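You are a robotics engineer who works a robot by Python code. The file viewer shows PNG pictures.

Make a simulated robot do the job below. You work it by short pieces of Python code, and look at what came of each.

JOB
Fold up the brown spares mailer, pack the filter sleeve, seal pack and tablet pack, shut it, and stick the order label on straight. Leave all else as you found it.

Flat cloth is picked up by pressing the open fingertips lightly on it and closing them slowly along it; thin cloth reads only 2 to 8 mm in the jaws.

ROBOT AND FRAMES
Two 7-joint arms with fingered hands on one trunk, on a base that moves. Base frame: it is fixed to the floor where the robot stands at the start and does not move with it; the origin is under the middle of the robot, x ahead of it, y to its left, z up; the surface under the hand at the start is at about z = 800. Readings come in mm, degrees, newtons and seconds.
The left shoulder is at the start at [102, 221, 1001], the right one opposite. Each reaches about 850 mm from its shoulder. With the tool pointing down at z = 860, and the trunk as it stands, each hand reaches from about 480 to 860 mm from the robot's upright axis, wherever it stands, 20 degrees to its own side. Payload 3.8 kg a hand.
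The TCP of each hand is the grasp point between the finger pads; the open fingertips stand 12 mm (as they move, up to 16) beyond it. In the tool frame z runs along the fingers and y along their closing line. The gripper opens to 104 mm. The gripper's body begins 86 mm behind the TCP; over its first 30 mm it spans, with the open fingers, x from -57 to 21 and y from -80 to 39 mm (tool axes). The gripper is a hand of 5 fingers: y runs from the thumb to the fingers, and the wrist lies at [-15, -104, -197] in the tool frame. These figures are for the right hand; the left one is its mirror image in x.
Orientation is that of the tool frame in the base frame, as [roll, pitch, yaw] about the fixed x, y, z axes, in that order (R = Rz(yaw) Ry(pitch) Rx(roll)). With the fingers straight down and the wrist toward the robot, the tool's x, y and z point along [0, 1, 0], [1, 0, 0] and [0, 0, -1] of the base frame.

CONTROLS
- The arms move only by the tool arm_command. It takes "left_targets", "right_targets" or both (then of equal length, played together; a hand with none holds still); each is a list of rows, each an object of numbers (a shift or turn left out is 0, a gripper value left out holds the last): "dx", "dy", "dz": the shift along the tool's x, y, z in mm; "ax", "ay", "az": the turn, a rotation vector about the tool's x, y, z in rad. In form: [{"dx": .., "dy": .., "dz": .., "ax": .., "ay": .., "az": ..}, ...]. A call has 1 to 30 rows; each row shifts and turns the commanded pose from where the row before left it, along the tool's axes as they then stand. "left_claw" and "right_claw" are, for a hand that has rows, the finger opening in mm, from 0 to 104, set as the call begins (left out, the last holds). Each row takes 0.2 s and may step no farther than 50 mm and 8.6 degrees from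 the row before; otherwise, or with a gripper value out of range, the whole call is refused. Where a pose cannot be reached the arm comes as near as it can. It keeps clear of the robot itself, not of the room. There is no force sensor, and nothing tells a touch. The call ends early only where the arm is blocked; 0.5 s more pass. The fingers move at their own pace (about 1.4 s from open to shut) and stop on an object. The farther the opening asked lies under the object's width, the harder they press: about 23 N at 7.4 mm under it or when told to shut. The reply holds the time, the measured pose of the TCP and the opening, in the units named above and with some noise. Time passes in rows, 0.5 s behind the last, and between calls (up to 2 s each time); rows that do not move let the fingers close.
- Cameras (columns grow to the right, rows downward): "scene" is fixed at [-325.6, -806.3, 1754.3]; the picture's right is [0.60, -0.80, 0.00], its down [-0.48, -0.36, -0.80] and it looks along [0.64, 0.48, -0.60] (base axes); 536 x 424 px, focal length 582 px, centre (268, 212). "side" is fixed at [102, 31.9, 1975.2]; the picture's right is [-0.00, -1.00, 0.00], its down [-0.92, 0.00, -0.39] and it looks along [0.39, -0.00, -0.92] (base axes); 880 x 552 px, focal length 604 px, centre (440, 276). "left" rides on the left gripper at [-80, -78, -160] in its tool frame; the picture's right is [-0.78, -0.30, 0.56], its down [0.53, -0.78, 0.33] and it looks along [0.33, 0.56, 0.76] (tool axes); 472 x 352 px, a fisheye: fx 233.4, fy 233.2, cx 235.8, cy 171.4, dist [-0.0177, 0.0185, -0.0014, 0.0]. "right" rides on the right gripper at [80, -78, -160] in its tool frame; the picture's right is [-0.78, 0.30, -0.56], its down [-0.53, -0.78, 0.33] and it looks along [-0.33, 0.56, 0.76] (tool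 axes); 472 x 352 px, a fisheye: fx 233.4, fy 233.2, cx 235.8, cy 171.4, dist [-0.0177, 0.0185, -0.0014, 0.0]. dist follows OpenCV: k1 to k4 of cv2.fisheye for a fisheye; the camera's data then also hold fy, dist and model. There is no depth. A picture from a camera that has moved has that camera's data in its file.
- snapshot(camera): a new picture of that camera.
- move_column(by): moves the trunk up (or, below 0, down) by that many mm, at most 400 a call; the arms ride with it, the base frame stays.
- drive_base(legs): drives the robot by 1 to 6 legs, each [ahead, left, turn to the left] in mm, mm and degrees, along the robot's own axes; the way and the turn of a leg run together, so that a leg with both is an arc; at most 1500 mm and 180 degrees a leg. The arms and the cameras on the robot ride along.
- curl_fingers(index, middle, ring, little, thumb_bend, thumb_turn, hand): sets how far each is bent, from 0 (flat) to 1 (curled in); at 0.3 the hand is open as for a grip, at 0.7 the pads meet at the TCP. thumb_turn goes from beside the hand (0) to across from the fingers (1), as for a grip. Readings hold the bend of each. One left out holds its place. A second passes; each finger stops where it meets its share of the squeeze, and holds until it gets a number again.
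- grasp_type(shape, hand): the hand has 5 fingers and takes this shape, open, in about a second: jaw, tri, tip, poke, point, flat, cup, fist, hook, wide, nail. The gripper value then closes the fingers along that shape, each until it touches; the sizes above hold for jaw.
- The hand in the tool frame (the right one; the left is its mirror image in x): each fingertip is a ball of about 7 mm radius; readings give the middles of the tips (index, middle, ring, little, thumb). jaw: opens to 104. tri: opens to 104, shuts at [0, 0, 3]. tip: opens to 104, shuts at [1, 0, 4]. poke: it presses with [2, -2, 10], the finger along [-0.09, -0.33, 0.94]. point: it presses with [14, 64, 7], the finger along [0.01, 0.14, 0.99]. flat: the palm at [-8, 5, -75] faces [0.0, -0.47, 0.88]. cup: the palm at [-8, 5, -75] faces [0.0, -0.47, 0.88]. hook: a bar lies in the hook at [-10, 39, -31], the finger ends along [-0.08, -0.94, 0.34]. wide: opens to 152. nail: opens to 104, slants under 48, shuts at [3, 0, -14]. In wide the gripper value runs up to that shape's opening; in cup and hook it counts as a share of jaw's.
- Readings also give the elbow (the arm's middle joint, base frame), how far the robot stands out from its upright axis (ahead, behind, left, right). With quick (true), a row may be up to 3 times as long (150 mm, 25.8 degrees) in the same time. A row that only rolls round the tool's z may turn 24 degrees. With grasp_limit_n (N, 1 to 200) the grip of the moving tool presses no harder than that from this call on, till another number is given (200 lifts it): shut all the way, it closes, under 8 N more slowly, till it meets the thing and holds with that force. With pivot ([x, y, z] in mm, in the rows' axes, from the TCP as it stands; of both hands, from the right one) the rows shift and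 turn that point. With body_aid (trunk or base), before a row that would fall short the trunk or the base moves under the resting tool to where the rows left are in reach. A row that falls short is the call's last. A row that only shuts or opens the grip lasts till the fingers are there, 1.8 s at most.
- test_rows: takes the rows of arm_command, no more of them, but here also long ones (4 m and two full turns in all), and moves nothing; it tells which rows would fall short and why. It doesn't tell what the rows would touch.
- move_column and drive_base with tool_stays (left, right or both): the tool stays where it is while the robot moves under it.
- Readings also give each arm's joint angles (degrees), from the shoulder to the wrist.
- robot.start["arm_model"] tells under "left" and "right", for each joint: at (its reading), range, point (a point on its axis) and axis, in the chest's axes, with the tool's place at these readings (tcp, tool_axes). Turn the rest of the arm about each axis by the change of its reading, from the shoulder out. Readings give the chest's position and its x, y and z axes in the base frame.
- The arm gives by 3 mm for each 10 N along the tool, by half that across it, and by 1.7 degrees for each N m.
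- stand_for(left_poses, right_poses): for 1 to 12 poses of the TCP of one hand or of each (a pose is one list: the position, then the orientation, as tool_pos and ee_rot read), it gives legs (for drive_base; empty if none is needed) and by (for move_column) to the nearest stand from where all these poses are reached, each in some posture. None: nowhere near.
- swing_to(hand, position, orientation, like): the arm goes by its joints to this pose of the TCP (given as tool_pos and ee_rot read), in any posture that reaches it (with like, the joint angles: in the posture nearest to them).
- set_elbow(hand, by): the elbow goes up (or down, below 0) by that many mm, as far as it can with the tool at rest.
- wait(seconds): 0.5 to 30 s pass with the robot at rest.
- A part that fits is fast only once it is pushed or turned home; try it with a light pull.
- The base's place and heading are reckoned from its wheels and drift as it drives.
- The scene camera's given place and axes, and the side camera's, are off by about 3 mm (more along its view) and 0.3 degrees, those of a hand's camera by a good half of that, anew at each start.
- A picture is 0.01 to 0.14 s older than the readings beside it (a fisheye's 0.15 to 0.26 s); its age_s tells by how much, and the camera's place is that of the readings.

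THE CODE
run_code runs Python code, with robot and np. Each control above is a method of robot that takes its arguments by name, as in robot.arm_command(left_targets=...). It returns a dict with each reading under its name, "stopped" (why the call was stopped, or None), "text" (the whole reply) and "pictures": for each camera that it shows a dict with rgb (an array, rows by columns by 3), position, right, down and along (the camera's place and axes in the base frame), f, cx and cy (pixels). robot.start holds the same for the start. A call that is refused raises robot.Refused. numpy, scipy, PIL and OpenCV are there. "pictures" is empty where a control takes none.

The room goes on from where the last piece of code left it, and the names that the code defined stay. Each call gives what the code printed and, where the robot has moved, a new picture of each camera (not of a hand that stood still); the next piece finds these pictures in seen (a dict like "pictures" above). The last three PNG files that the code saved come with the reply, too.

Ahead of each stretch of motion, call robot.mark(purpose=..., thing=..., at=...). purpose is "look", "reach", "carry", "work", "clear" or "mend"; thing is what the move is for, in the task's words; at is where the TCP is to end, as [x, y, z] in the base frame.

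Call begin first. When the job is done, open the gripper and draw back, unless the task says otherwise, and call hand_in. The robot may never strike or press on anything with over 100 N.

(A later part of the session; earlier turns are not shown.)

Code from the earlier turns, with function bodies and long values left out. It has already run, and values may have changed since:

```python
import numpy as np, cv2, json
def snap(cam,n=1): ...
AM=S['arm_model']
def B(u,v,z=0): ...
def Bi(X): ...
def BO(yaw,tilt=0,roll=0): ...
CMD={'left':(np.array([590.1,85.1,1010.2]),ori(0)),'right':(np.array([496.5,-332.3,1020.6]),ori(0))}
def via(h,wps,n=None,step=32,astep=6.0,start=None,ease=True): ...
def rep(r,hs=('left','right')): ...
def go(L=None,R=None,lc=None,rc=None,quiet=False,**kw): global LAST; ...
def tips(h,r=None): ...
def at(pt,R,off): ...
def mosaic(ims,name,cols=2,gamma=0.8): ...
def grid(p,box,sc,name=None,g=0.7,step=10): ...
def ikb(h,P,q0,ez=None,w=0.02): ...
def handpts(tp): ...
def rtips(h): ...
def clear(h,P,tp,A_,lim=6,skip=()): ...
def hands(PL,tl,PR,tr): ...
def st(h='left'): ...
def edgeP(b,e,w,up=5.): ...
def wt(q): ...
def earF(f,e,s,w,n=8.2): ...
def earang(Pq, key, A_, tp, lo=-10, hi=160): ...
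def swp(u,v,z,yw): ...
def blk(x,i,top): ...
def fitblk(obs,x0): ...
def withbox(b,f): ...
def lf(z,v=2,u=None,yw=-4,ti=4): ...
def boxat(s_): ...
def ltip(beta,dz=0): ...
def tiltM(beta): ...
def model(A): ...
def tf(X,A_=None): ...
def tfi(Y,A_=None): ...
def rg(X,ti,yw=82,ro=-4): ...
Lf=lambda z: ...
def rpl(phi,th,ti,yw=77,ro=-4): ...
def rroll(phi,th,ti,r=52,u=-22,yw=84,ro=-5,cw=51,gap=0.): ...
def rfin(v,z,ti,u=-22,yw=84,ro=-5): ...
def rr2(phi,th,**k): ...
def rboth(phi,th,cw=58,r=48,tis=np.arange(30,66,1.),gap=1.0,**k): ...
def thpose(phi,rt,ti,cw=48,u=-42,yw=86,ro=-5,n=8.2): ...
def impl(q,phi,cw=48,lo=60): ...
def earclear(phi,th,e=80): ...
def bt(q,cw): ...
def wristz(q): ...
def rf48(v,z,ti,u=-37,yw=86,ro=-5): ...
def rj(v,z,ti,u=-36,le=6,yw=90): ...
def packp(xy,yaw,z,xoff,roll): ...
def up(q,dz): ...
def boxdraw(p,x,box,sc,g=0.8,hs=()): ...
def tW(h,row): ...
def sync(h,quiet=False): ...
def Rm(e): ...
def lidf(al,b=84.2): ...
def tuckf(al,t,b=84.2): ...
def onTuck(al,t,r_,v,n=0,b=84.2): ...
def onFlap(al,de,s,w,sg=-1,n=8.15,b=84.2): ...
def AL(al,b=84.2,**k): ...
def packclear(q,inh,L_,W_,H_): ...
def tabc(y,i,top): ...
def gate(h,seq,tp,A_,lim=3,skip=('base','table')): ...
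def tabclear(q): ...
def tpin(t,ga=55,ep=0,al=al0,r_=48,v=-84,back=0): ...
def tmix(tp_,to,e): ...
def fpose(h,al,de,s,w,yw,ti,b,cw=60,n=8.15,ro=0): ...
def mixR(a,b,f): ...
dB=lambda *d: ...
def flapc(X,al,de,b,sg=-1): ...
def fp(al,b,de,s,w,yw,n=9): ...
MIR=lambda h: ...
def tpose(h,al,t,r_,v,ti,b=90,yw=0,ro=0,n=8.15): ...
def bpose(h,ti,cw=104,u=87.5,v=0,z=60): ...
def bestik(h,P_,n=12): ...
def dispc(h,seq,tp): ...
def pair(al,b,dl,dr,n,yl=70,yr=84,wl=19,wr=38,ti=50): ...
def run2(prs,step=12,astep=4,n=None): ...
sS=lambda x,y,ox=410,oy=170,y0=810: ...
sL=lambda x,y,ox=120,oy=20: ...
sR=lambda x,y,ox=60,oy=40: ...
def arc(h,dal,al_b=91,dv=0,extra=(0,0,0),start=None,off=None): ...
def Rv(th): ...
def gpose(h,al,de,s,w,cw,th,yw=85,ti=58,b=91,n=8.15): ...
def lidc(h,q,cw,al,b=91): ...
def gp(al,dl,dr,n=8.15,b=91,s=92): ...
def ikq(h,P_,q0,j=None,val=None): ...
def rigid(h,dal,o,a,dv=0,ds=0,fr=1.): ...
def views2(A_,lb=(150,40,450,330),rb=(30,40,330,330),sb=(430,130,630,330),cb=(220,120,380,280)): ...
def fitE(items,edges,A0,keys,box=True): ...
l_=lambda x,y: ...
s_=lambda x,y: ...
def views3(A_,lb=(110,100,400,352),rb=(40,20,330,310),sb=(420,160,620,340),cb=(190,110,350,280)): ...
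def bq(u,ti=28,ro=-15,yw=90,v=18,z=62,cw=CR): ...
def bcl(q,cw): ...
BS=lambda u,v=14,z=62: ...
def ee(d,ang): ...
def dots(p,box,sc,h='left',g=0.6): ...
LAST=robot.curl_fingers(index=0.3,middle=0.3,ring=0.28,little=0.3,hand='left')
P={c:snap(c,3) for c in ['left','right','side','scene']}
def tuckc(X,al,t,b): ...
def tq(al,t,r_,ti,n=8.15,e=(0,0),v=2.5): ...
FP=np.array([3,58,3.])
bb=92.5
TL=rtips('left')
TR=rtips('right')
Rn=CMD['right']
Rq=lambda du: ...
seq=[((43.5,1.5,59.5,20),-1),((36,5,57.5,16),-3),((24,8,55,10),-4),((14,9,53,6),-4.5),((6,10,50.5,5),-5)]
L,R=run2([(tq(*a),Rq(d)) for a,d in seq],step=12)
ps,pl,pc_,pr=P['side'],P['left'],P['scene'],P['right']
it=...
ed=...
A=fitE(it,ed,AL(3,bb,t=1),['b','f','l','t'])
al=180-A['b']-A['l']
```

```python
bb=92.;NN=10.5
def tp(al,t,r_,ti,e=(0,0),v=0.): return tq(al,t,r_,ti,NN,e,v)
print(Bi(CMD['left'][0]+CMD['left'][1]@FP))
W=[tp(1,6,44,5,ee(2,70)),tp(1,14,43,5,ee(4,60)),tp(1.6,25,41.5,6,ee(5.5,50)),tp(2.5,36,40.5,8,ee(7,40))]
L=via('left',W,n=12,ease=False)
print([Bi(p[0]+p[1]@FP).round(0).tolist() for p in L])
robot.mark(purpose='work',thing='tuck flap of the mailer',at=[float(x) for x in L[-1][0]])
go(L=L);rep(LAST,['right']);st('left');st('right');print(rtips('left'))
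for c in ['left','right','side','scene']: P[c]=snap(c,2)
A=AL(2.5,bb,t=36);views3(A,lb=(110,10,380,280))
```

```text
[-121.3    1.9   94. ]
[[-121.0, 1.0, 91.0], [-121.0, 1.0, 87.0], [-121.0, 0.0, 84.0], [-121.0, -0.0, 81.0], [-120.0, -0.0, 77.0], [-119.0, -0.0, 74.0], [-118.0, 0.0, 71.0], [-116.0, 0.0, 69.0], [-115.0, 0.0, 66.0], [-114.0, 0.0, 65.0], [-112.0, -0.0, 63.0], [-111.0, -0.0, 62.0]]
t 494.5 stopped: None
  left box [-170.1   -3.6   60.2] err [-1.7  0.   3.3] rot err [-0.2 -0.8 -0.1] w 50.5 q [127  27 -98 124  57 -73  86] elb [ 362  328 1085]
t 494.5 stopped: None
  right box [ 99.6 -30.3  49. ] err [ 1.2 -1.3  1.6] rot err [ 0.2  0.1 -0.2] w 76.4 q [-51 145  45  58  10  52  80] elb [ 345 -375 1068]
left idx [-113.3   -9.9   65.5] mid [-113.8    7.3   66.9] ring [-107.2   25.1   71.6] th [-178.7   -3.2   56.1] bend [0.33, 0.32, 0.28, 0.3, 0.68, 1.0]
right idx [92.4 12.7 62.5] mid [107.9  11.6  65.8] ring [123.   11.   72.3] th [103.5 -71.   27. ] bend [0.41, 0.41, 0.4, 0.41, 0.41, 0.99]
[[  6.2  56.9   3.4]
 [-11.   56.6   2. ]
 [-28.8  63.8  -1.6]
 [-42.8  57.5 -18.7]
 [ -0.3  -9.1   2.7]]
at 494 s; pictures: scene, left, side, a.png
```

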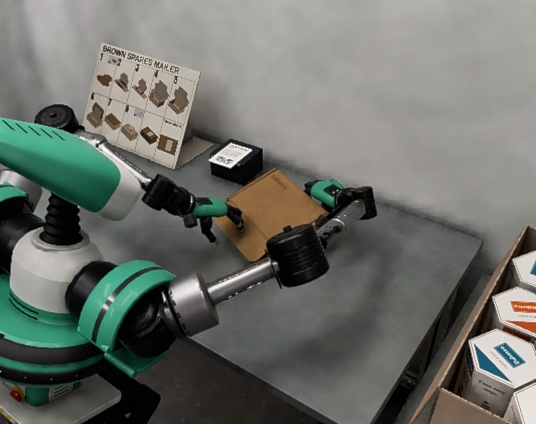

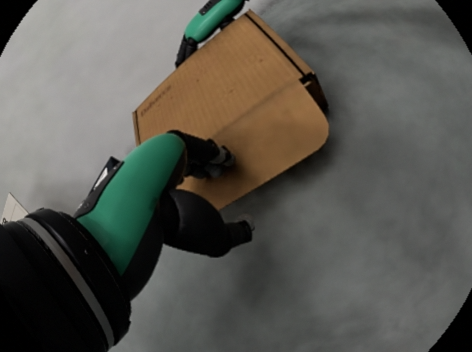

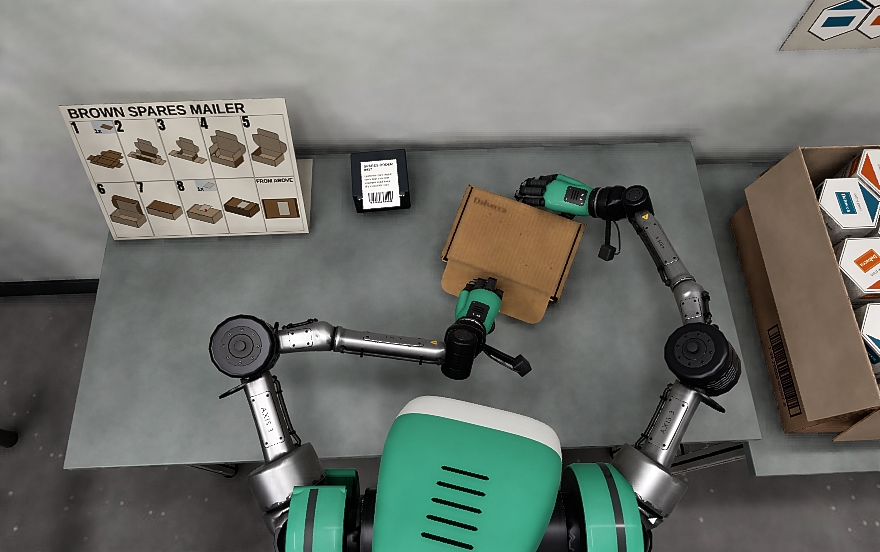

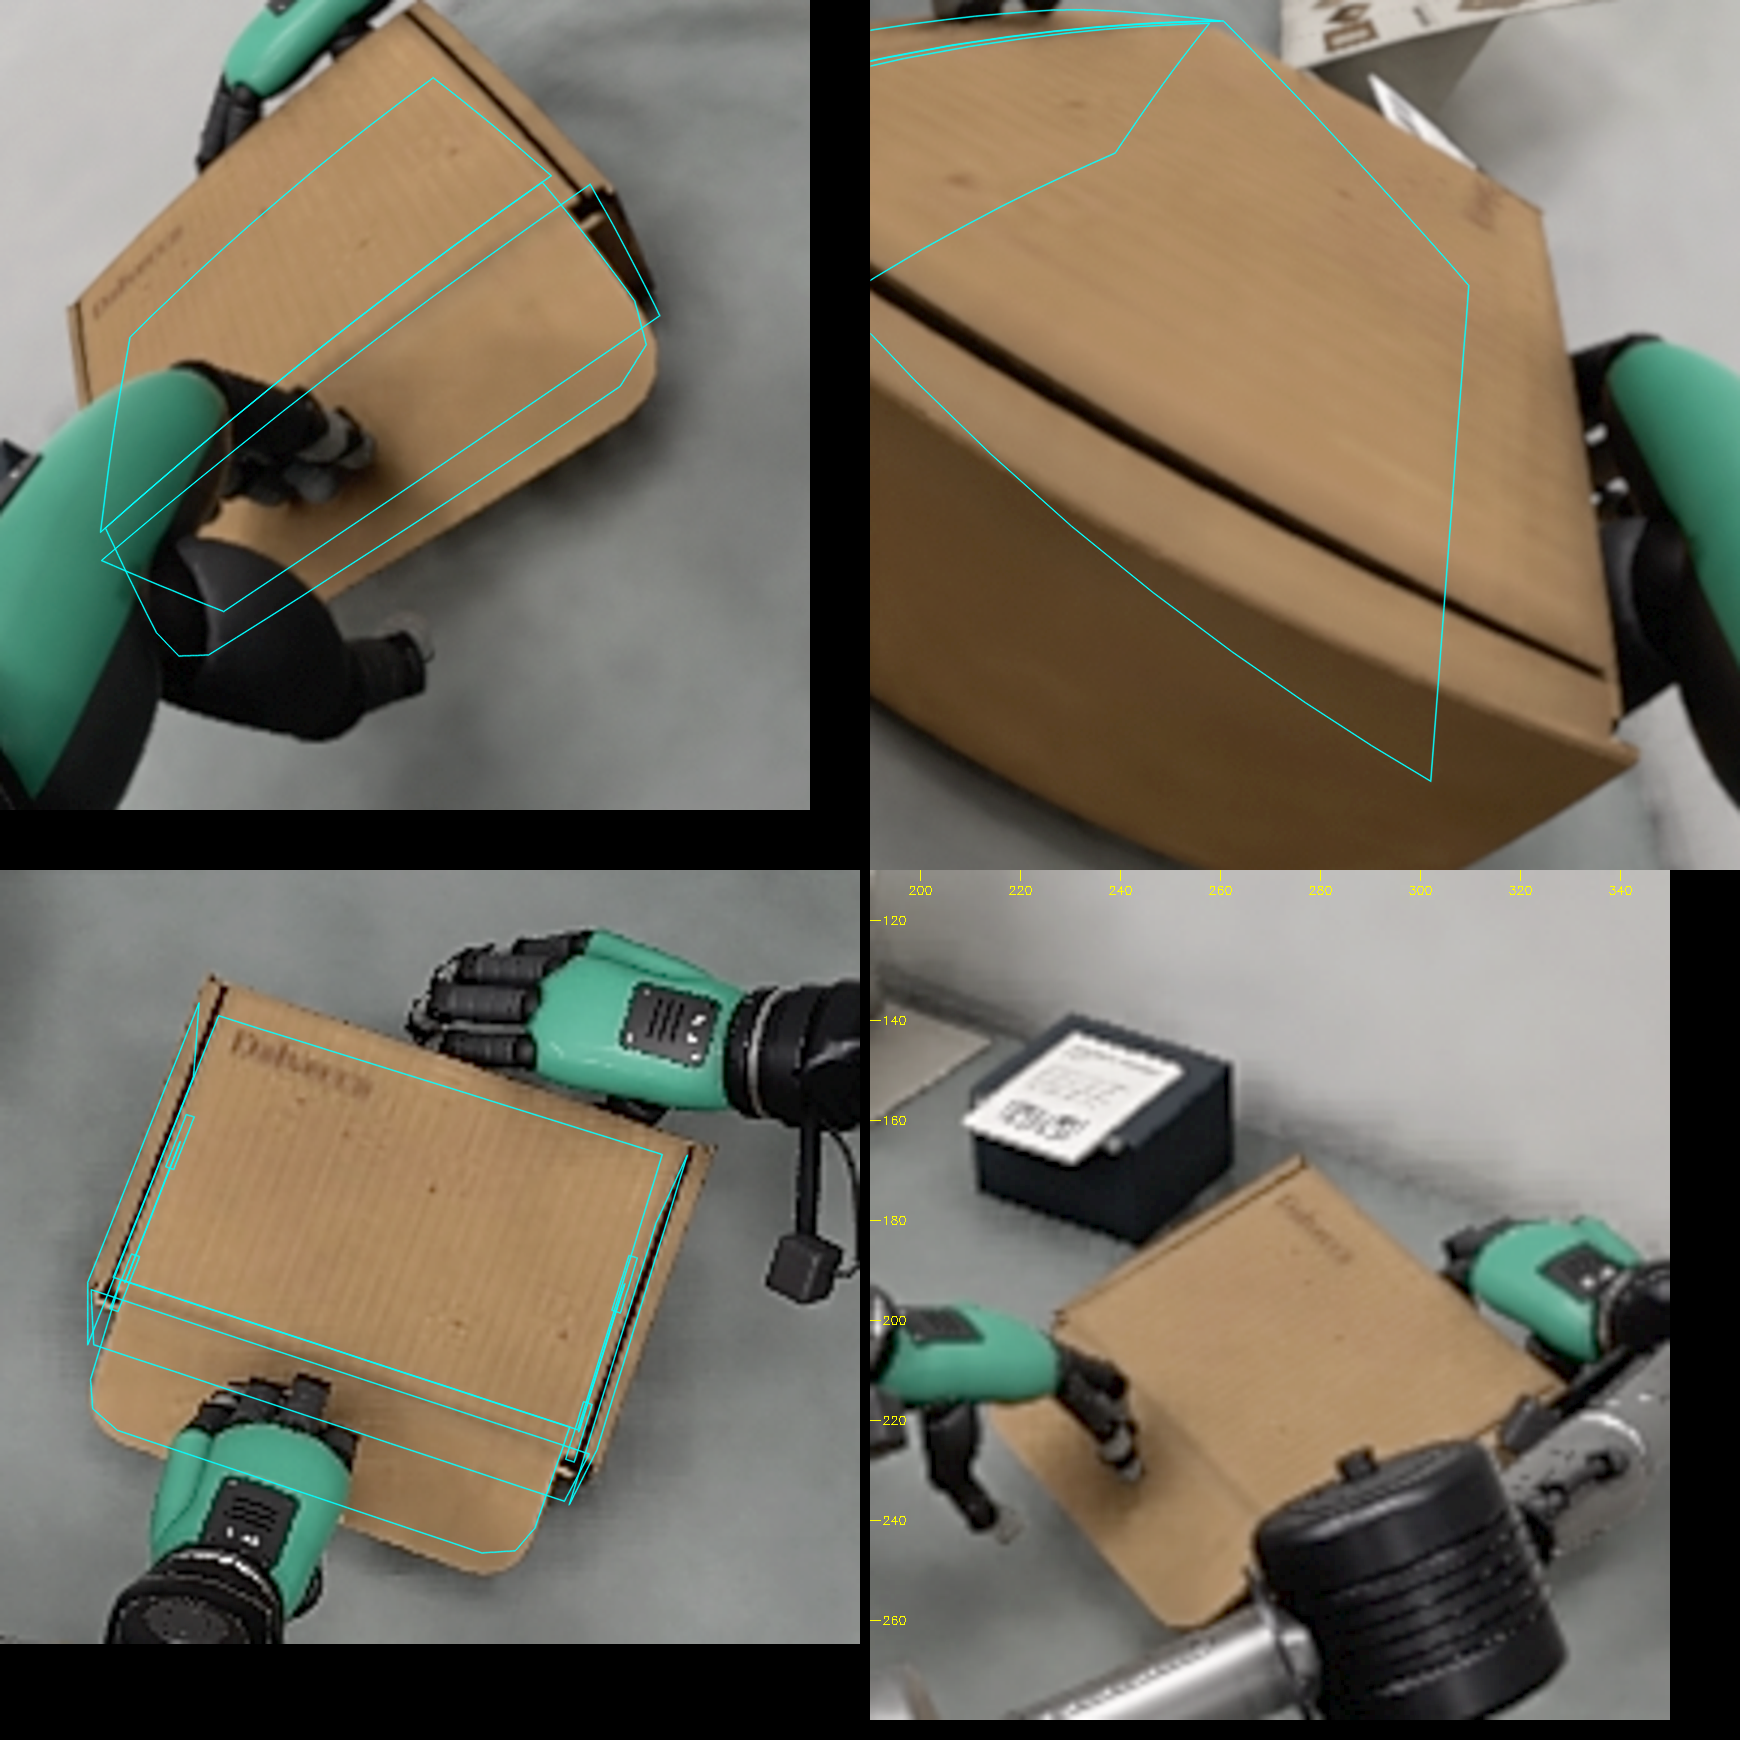

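```python
TR=rtips('right');print(TR)
A3=AL(3,92,t=1)
print('present pose vs flat box',clear('right',CMD['right'],TR,A3,15))
H=handpts(TR);print(np.c_[H[:,:4].round(0),H[:,4]][H[:,4]>=12][:40])
T2=TR.copy();T2[0]=(7,71.5,-3.5)
def rq(u,v,z,yw,ti,ro): return at(B(u,v,z),BO(yw,ti,ro),T2[1])
q0=np.array(LAST['right_joint angles'])
for yw,ti,ro in [(94.5,24,-10),(100,24,0),(105,24,0),(105,24,10),(100,24,10),(110,24,5),(105,30,5)]:
    p=rq(85.5,5,60,yw,ti,ro);q,e,el=ikb('right',p,q0)
    Tb=np.array([Bi(p[0]+p[1]@t) for t in T2])
    print((yw,ti,ro),'idx',Tb[0].round(0),'th',Tb[4].round(0),'q',q.round(0),round(e,1),el.round(0),clear('right',p,T2,A3,8)[:7],'|',[c for c in clear('right',p,T2,AL(30,92,t=90),8) if c[1] in 'lt'][:4])
```

```text
[[  4.8  45.1   4.7]
 [-11.   44.4   3.5]
 [-26.9  45.5  -0.5]
 [-41.9  46.  -14.1]
 [ -0.2 -46.3   3.4]]
present pose vs flat box [(2.9, 'b', 'ixT'), (2.9, 'l', 'ixT'), (3.1, 'b', 'th1'), (3.1, 'l', 'th1'), (4.9, 'b', 'ix2'), (4.9, 'l', 'ix2'), (6.1, 'b', 'th2'), (6.1, 'l', 'th2'), (11.3, 'b', 'thT'), (12.2, 'dR', 'th1'), (13.9, 'iR', 'th1')]
[[   8.   14.  -80.   13.   15.]
 [   7.   10.  -82.   13.   15.]
 [   6.    7.  -85.   14.   15.]
 [   6.    3.  -87.   14.   15.]
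 [   5.   -1.  -89.   15.   15.]
 [   4.   -4.  -92.   15.   15.]
 [   3.   -8.  -94.   16.   15.]
 [   3.  -12.  -96.   16.   15.]
 [   2.  -15.  -99.   16.   15.]
 [   1.  -19. -101.   17.   15.]
 [   0.  -23. -103.   17.   15.]
 [  -0.  -26. -106.   18.   15.]
 [  -1.  -30. -108.   18.   15.]
 [ -11.   18.  -79.   13.   15.]
 [ -11.   14.  -81.   13.   15.]
 [ -11.   11.  -83.   14.   15.]
 [ -11.    7.  -86.   14.   15.]
 [ -11.    3.  -88.   15.   15.]
 [ -12.   -0.  -90.   15.   15.]
 [ -12.   -4.  -92.   15.   15.]
 [ -12.   -8.  -95.   16.   15.]
 [ -12.  -12.  -97.   16.   15.]
 [ -12.  -15.  -99.   16.   15.]
 [ -12.  -19. -101.   17.   15.]
 [ -12.  -23. -104.   17.   15.]
 [ -12.  -26. -106.   18.   15.]
 [ -13.  -30. -108.   18.   15.]
 [ -29.   15.  -81.   13.   15.]
 [ -29.   11.  -83.   13.   15.]
 [ -28.    8.  -86.   14.   15.]
 [ -28.    4.  -88.   14.   15.]
 [ -27.    0.  -90.   15.   15.]
 [ -27.   -4.  -92.   15.   15.]
 [ -26.   -8.  -94.   16.   15.]
 [ -26.  -11.  -97.   16.   15.]
 [ -25.  -15.  -99.   16.   15.]
 [ -25.  -19. -101.   17.   15.]
 [ -24.  -22. -104.   17.   15.]
 [ -24.  -26. -106.   18.   15.]
 [ -23.  -30. -108.   18.   15.]]
(94.5, 24, -10) idx [65. 27. 74.] th [ 81. -78.  21.] q [-48. 140.  44.  67.   9.  47.  79.] 0.0 [ 327. -392. 1076.] [(-14.3, 'l', 'th1'), (-11.6, 'b', 'th1'), (-11.3, 'l', 'th2'), (-10.7, 'b', 'th2'), (-9.7, 'b', 'thT'), (-6.6, 'l', 'ixT'), (-4.6, 'dR', 'th1')] | [(-14.3, 'l', 'th1'), (-11.3, 'l', 'th2'), (-8.4, 'l', 'ixT'), (-4.7, 'l', 'ix2')]
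(100, 24, 0) idx [64. 23. 77.] th [ 89. -79.  23.] q [-66. 147.  70.  40. -13.  72.  91.] 2.1 [ 361. -356. 1017.] [(-3.7, 'l', 'ixT'), (0.4, 'b', 'miT'), (0.5, 'l', 'miT'), (1.9, 'b', 'th1'), (1.9, 'l', 'th1'), (3.0, 'b', 'thT'), (3.5, 'b', 'th2')] | [(-7.9, 'l', 'ixT'), (0.4, 'l', 'ix2'), (0.5, 'l', 'miT'), (1.9, 'l', 'th1')]
(105, 24, 0) idx [62. 22. 77.] th [ 97. -78.  23.] q [-66. 147.  71.  40. -13.  74.  88.] 14.7 [ 361. -356. 1017.] [(-3.8, 'l', 'ixT'), (0.5, 'b', 'miT'), (0.7, 'l', 'miT'), (5.5, 'b', 'mi2'), (5.5, 'l', 'mi2'), (6.5, 'b', 'ixT'), (6.7, 'l', 'ix2')] | [(-8.4, 'l', 'ixT'), (0.6, 'l', 'ix2'), (0.7, 'l', 'miT'), (5.5, 'l', 'mi2')]
(105, 24, 10) idx [64. 21. 80.] th [ 97. -79.  25.] q [-66. 147.  71.  40. -13.  78.  93.] 38.0 [ 361. -356. 1017.] [(-0.9, 'l', 'ixT'), (0.5, 'b', 'miT'), (2.5, 'l', 'miT'), (6.2, 'b', 'ixT'), (8.0, 'b', 'mi2'), (8.0, 'l', 'mi2')] | [(-7.5, 'l', 'ixT'), (2.5, 'l', 'miT'), (5.2, 'l', 'ix2'), (8.0, 'l', 'mi2')]
(100, 24, 10) idx [66. 23. 80.] th [ 90. -79.  25.] q [-66. 147.  70.  40. -12.  76.  96.] 25.2 [ 361. -356. 1017.] [(-0.9, 'l', 'ixT'), (0.5, 'b', 'miT'), (2.4, 'l', 'miT'), (3.3, 'b', 'thT'), (5.2, 'b', 'ixT'), (7.9, 'b', 'mi2'), (7.9, 'l', 'mi2')] | [(-6.7, 'l', 'ixT'), (2.4, 'l', 'miT'), (5.1, 'l', 'ix2'), (7.9, 'l', 'mi2')]
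(110, 24, 5) idx [62. 19. 79.] th [104. -77.  24.] q [-66. 147.  71.  40. -14.  78.  88.] 38.9 [ 361. -356. 1017.] [(-2.4, 'l', 'ixT'), (0.5, 'b', 'miT'), (1.8, 'l', 'miT'), (6.9, 'b', 'mi2'), (6.9, 'l', 'mi2'), (7.0, 'b', 'ixT')] | [(-7.2, 'l', 'ixT'), (1.8, 'l', 'miT'), (3.2, 'l', 'ix2'), (6.9, 'l', 'mi2')]
(105, 30, 5) idx [64. 19. 81.] th [ 96. -74.  16.] q [-66. 147.  65.  39.  -1.  76.  86.] 27.6 [ 360. -357. 1014.] [(-0.2, 'l', 'ixT'), (0.5, 'b', 'miT'), (2.0, 'l', 'miT'), (6.9, 'b', 'ixT'), (6.9, 'b', 'mi2'), (6.9, 'l', 'mi2')] | [(-7.0, 'l', 'ixT'), (2.0, 'l', 'miT'), (3.3, 'l', 'ix2'), (6.9, 'l', 'mi2')]
at 494 s; pictures: none, as the robot has not moved
```

```python
T2=TR.copy();T2[0]=(7,82,-10)
for yw,ti,ro in [(100,24,-5),(103,24,-10),(106,24,-10),(106,24,-15),(110,24,-20),(103,30,-10),(106,30,-15),(104,35,-10),(102,20,-5)]:
    p=rq(85.5,0,58,yw,ti,ro);q,e,el=ikb('right',p,q0)
    Tb=np.array([Bi(p[0]+p[1]@t) for t in T2])
    print((yw,ti,ro),'idx',Tb[0].round(0),'th',Tb[4].round(0),'q',q.round(0),round(e,1),el.round(0),'\n    ',[c for c in clear('right',p,T2,A3,6) if c[1]!='b' or c[2][:2]!='ix'][:7],'|',[c for c in clear('right',p,T2,AL(30,92,t=90),6) if c[1] in 'lt'][:4])
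print(AM['right']['range'])
```

```text
(100, 24, -5) idx [62. 26. 84.] th [ 89. -83.  20.] q [-55. 147.  45.  50.  10.  65.  80.] 0.0 [ 352. -363. 1056.] 
     [(-3.4, 'b', 'th1'), (-3.4, 'l', 'th1'), (-0.9, 'b', 'miT'), (-0.9, 'l', 'miT'), (-0.4, 'b', 'th2'), (-0.4, 'l', 'th2'), (-0.1, 'dR', 'th1')] | [(-5.3, 'l', 'ixT'), (-3.4, 'l', 'th1'), (-0.9, 'l', 'miT'), (-0.4, 'l', 'th2')]
(103, 24, -10) idx [59. 25. 83.] th [ 94. -82.  19.] q [-54. 145.  46.  53.   9.  62.  75.] 0.0 [ 347. -370. 1058.] 
     [(-3.5, 'b', 'th1'), (-3.5, 'l', 'th1'), (-2.0, 'b', 'miT'), (-2.0, 'l', 'miT'), (-0.3, 'dR', 'th1'), (-0.1, 'iR', 'th1'), (0.2, 'b', 'th2')] | [(-7.9, 'l', 'ixT'), (-3.5, 'l', 'th1'), (-2.0, 'l', 'miT'), (-0.8, 'l', 'ix2')]
(106, 24, -10) idx [58. 24. 83.] th [ 98. -82.  19.] q [-57. 147.  50.  47.   7.  67.  75.] 0.0 [ 355. -361. 1045.] 
     [(-1.9, 'b', 'miT'), (-1.8, 'l', 'miT'), (1.1, 'l', 'ixT'), (1.4, 'b', 'mi2'), (1.4, 'l', 'mi2'), (1.9, 'b', 'th1'), (1.9, 'l', 'th1')] | [(-7.8, 'l', 'ixT'), (-1.8, 'l', 'miT'), (-0.8, 'l', 'ix2'), (1.4, 'l', 'mi2')]
(106, 24, -15) idx [57. 24. 81.] th [ 98. -81.  19.] q [-54. 143.  47.  56.   9.  59.  70.] 0.0 [ 343. -378. 1058.] 
     [(-3.6, 'b', 'th1'), (-3.6, 'l', 'th1'), (-3.0, 'b', 'miT'), (-3.0, 'l', 'miT'), (-0.8, 'dR', 'th1'), (-0.6, 'iR', 'th1'), (-0.5, 'l', 'ixT')] | [(-7.8, 'l', 'ixT'), (-3.7, 'l', 'ix2'), (-3.6, 'l', 'th1'), (-3.0, 'l', 'miT')]
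(110, 24, -20) idx [54. 22. 79.] th [104. -80.  18.] q [-55. 142.  48.  56.   9.  59.  65.] 0.0 [ 341. -381. 1054.] 
     [(-4.0, 'b', 'miT'), (-4.0, 'l', 'miT'), (-2.4, 'b', 'th1'), (-2.4, 'l', 'ixT'), (-2.4, 'l', 'th1'), (-1.0, 'b', 'mi2'), (-1.0, 'l', 'mi2')] | [(-8.8, 'l', 'ixT'), (-6.7, 'l', 'ix2'), (-4.0, 'l', 'miT'), (-2.4, 'l', 'th1')]
(103, 30, -10) idx [60. 22. 86.] th [ 93. -78.  11.] q [-58. 144.  49.  52.  13.  63.  71.] 0.0 [ 347. -376. 1041.] 
     [(-6.0, 'b', 'th1'), (-6.0, 'l', 'th1'), (-3.6, 'iR', 'th1'), (-3.3, 'dR', 'th1'), (-1.6, 'b', 'miT'), (-1.6, 'l', 'miT'), (-1.2, 'sR', 'th1')] | [(-6.0, 'l', 'th1'), (-5.0, 'l', 'ixT'), (-1.6, 'l', 'miT'), (0.2, 'l', 'ix2')]
(106, 30, -15) idx [58. 22. 84.] th [ 97. -77.  10.] q [-58. 142.  50.  54.  13.  61.  67.] 0.0 [ 343. -382. 1041.] 
     [(-6.9, 'b', 'th1'), (-6.9, 'l', 'th1'), (-5.0, 'iR', 'th1'), (-4.5, 'dR', 'th1'), (-2.6, 'b', 'miT'), (-2.6, 'l', 'miT'), (-2.4, 'sR', 'th1')] | [(-7.4, 'l', 'ixT'), (-6.9, 'l', 'th1'), (-2.7, 'l', 'ix2'), (-2.6, 'l', 'miT')]
(104, 35, -10) idx [60. 19. 88.] th [ 93. -74.   5.] q [-62. 144.  52.  48.  17.  67.  69.] 0.0 [ 351. -373. 1023.] 
     [(-6.1, 'b', 'th1'), (-6.1, 'l', 'th1'), (-5.0, 'iR', 'th1'), (-4.4, 'sR', 'th1'), (-3.6, 'dR', 'th1'), (-3.0, 'ebR', 'th1'), (-1.3, 'b', 'miT')] | [(-6.1, 'l', 'th1'), (-2.9, 'l', 'ixT'), (-1.2, 'l', 'miT'), (0.7, 'l', 'ix2')]
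(102, 20, -5) idx [60. 27. 82.] th [ 93. -85.  26.] q [-58. 147.  55.  46.  -4.  68.  85.] 0.0 [ 356. -359. 1046.] 
     [(-1.0, 'b', 'miT'), (-1.0, 'l', 'miT'), (0.7, 'l', 'ixT'), (1.9, 'b', 'th1'), (1.9, 'l', 'th1'), (2.4, 'b', 'mi2'), (2.4, 'l', 'mi2')] | [(-7.8, 'l', 'ixT'), (-1.0, 'l', 'miT'), (1.4, 'l', 'ix2'), (1.9, 'l', 'th1')]
[[-66.0, 170.0], [-23.0, 147.0], [-147.0, 147.0], [2.0, 144.0], [-164.0, 164.0], [-115.0, 115.0], [-172.0, 172.0]]
at 494 s; pictures: none, as the robot has not moved
```

```python
W=[tp(1,18,43,6,ee(2,60)),tp(2,6,46,5)]
L=via('left',W,n=6)
print([Bi(p[0]+p[1]@FP).round(0).tolist() for p in L])
robot.mark(purpose='mend',thing='mailer (let it settle flat, then hold its back down)',at=[float(x) for x in L[-1][0]])
go(L=L)
LAST=robot.curl_fingers(index=0.15,hand='right')
rep(LAST);st('left');st('right');print(rtips('right'))
for c in ['left','right','side','scene']: P[c]=snap(c,2)
A=AL(3,bb,t=8);views3(A,lb=(110,10,380,280))
```

```text
[[-113.0, 0.0, 64.0], [-117.0, 0.0, 67.0], [-120.0, 0.0, 72.0], [-122.0, 0.0, 78.0], [-123.0, 0.0, 82.0], [-123.0, 0.0, 86.0]]
t 496.9 stopped: None
  left box [-181.4   -2.9   83. ] err [-0.2  0.2 -1. ] rot err [ 0.1 -0.  -0.2] w 52.3 q [129  28 -96 123  66 -74  82] elb [ 357  330 1097]
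t 498.2 stopped: None
  left box [-181.4   -2.6   82.8] err [-0.1  0.5 -1.2] rot err [ 0.1 -0.  -0.2] w 52.6 q [129  28 -96 123  66 -74  82] elb [ 357  330 1097]
  right box [ 97.9 -28.9  46.7] err [-0.   0.6 -0.7] rot err [ 0.1  0.  -0. ] w 109.4 q [-52 145  45  58  10  51  79] elb [ 342 -371 1066]
left idx [-122.7   -9.1   85.8] mid [-121.     8.1   85.7] ring [-117.9   26.    90. ] th [-190.2   -2.2   79.3] bend [0.3, 0.3, 0.28, 0.3, 0.68, 1.0]
right idx [83.3 38.5 82.4] mid [106.   13.   63.4] ring [121.   12.5  70. ] th [101.7 -70.3  25.1] bend [0.16, 0.41, 0.4, 0.41, 0.4, 0.99]
[[  8.1  77.   -6.2]
 [-11.   44.4   3.5]
 [-26.9  45.5  -0.5]
 [-41.9  46.  -14.1]
 [  0.  -46.7   2.8]]
at 498 s; pictures: scene, right, left, side, a.png
```

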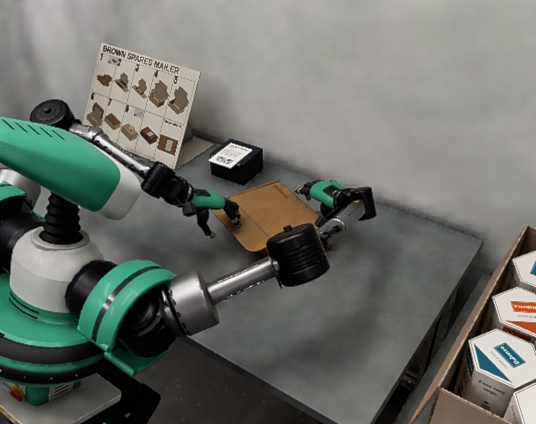

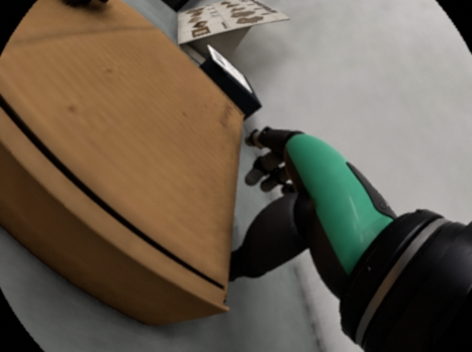

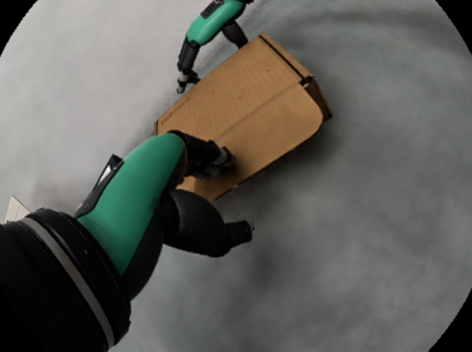

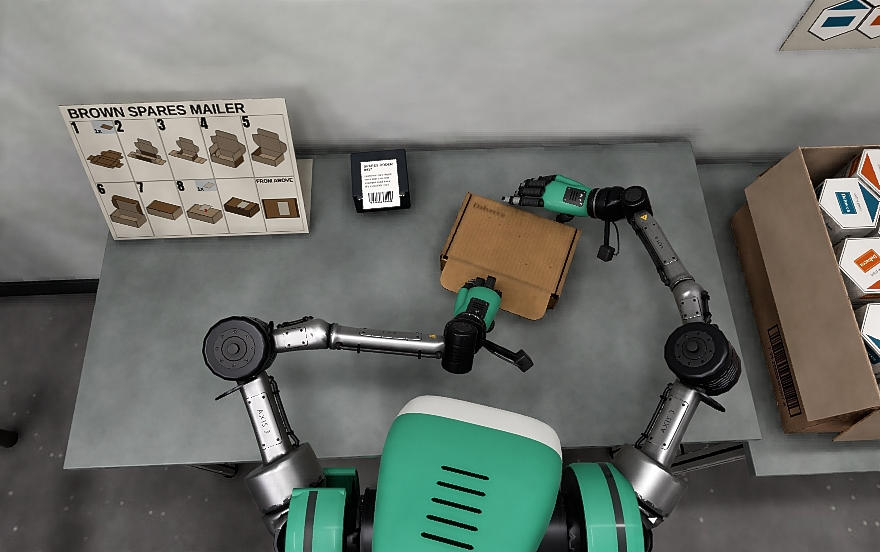

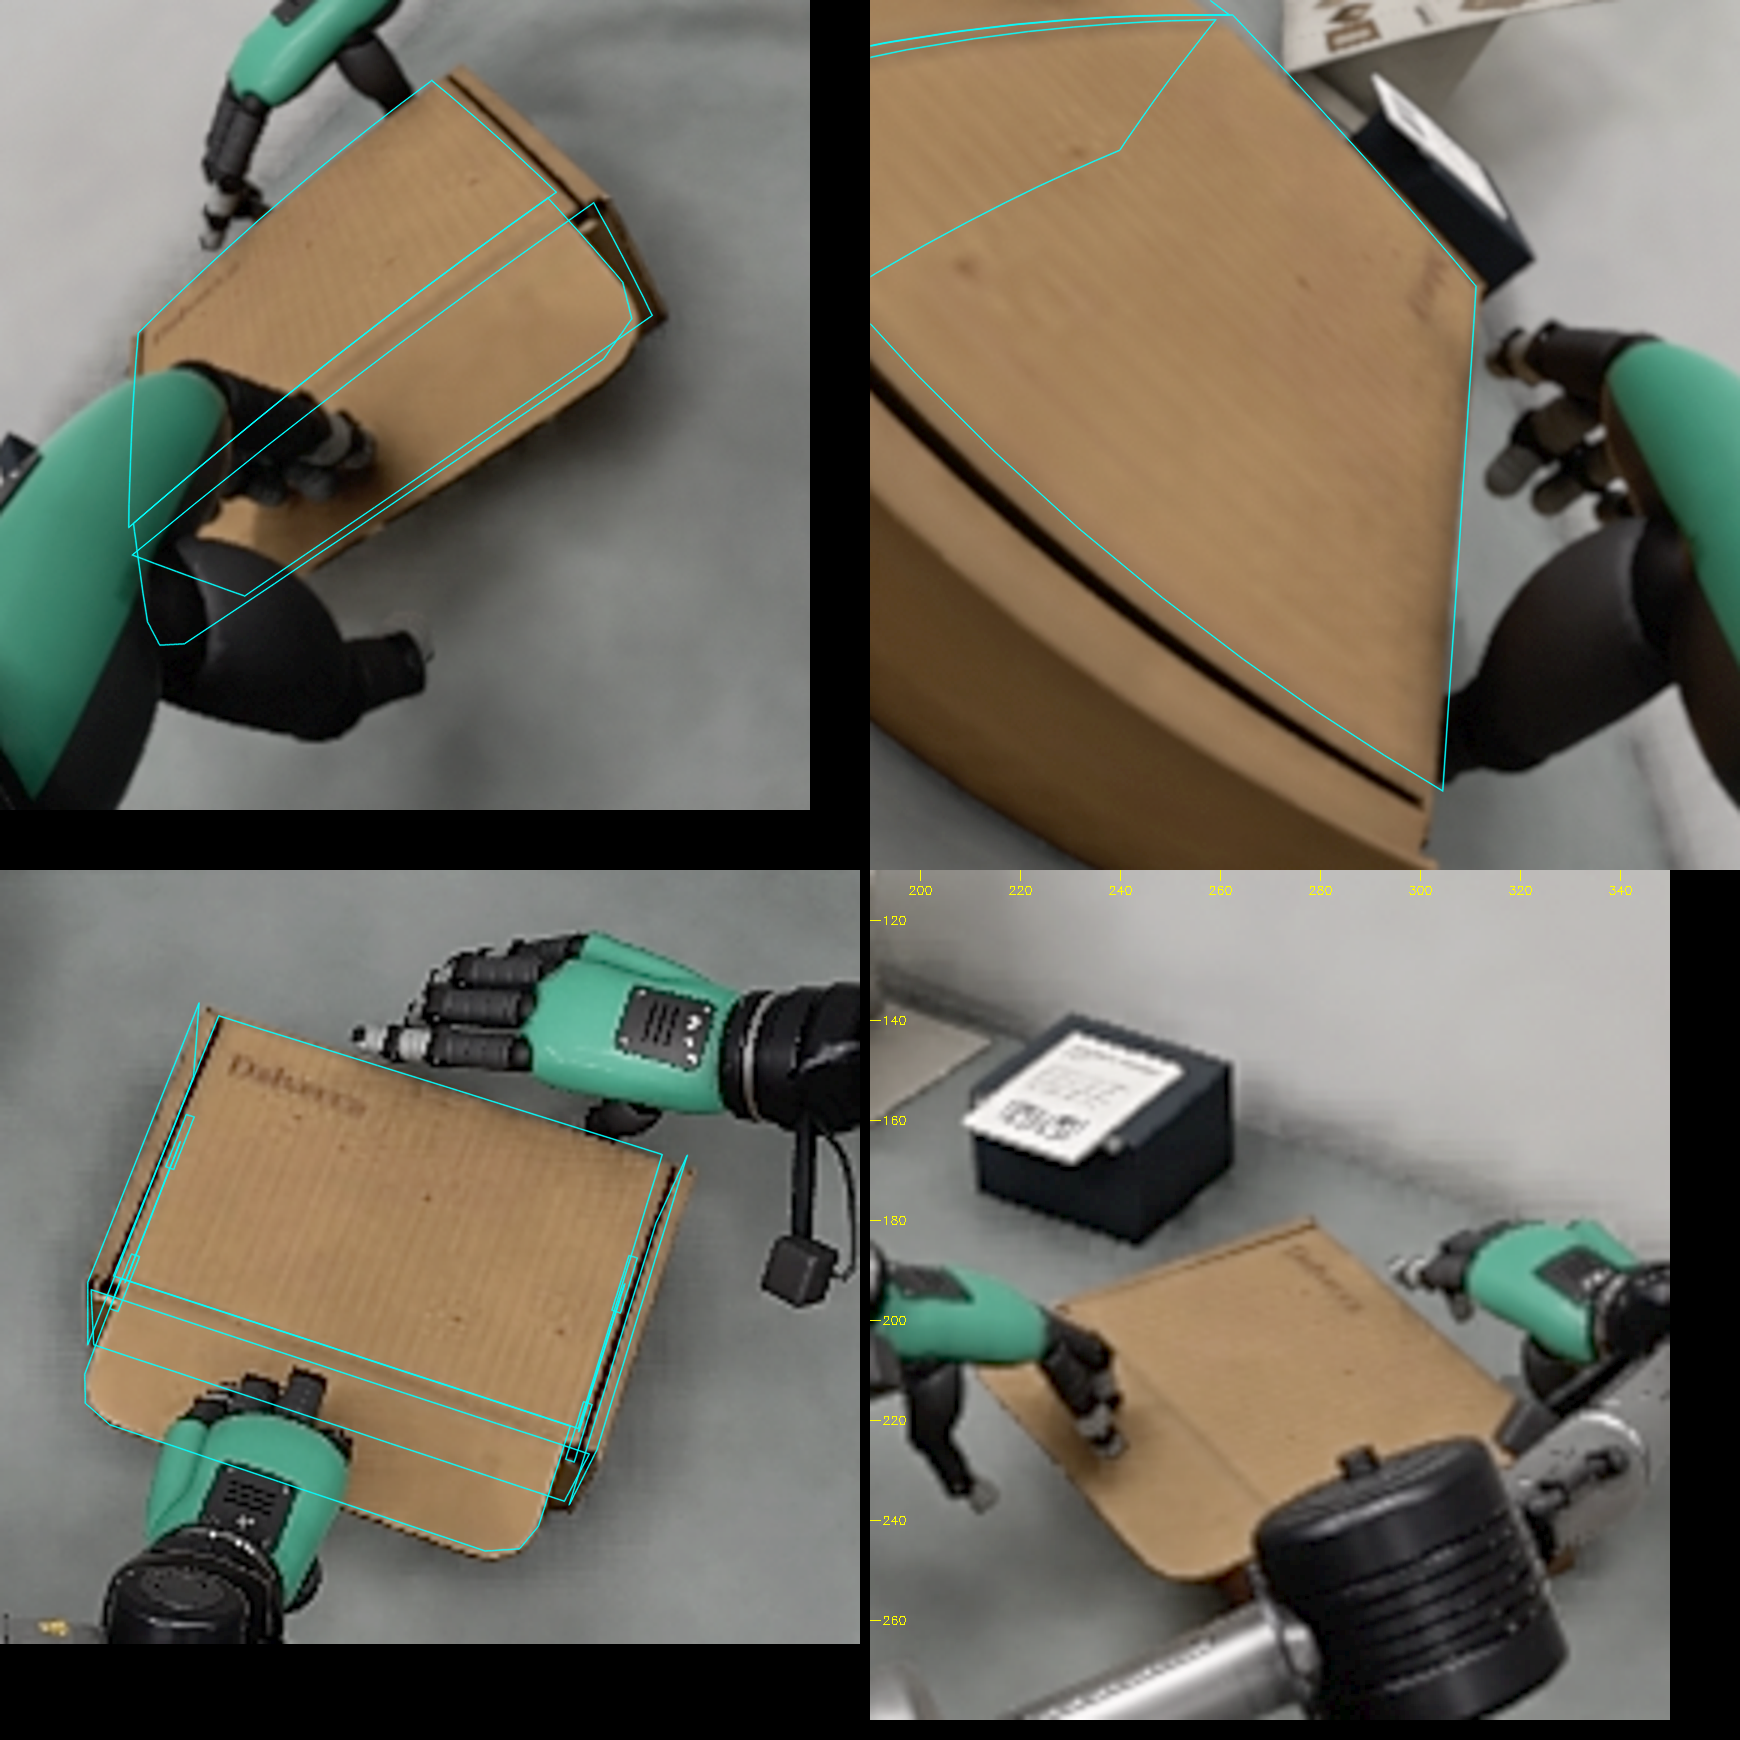

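```python
for c in ['left','right','side','scene']: P[c]=snap(c,3)
mosaic([grid(P['side'],(430,185,600,325),5.5,step=10),grid(P['left'],(150,30,350,220),4.3,step=10),grid(P['scene'],(205,165,335,265),6.7,step=10),grid(P['right'],(0,0,300,330),2.6,step=20)],'a.png',gamma=1.0)
```

```text
at 498 s; pictures: a.png
```

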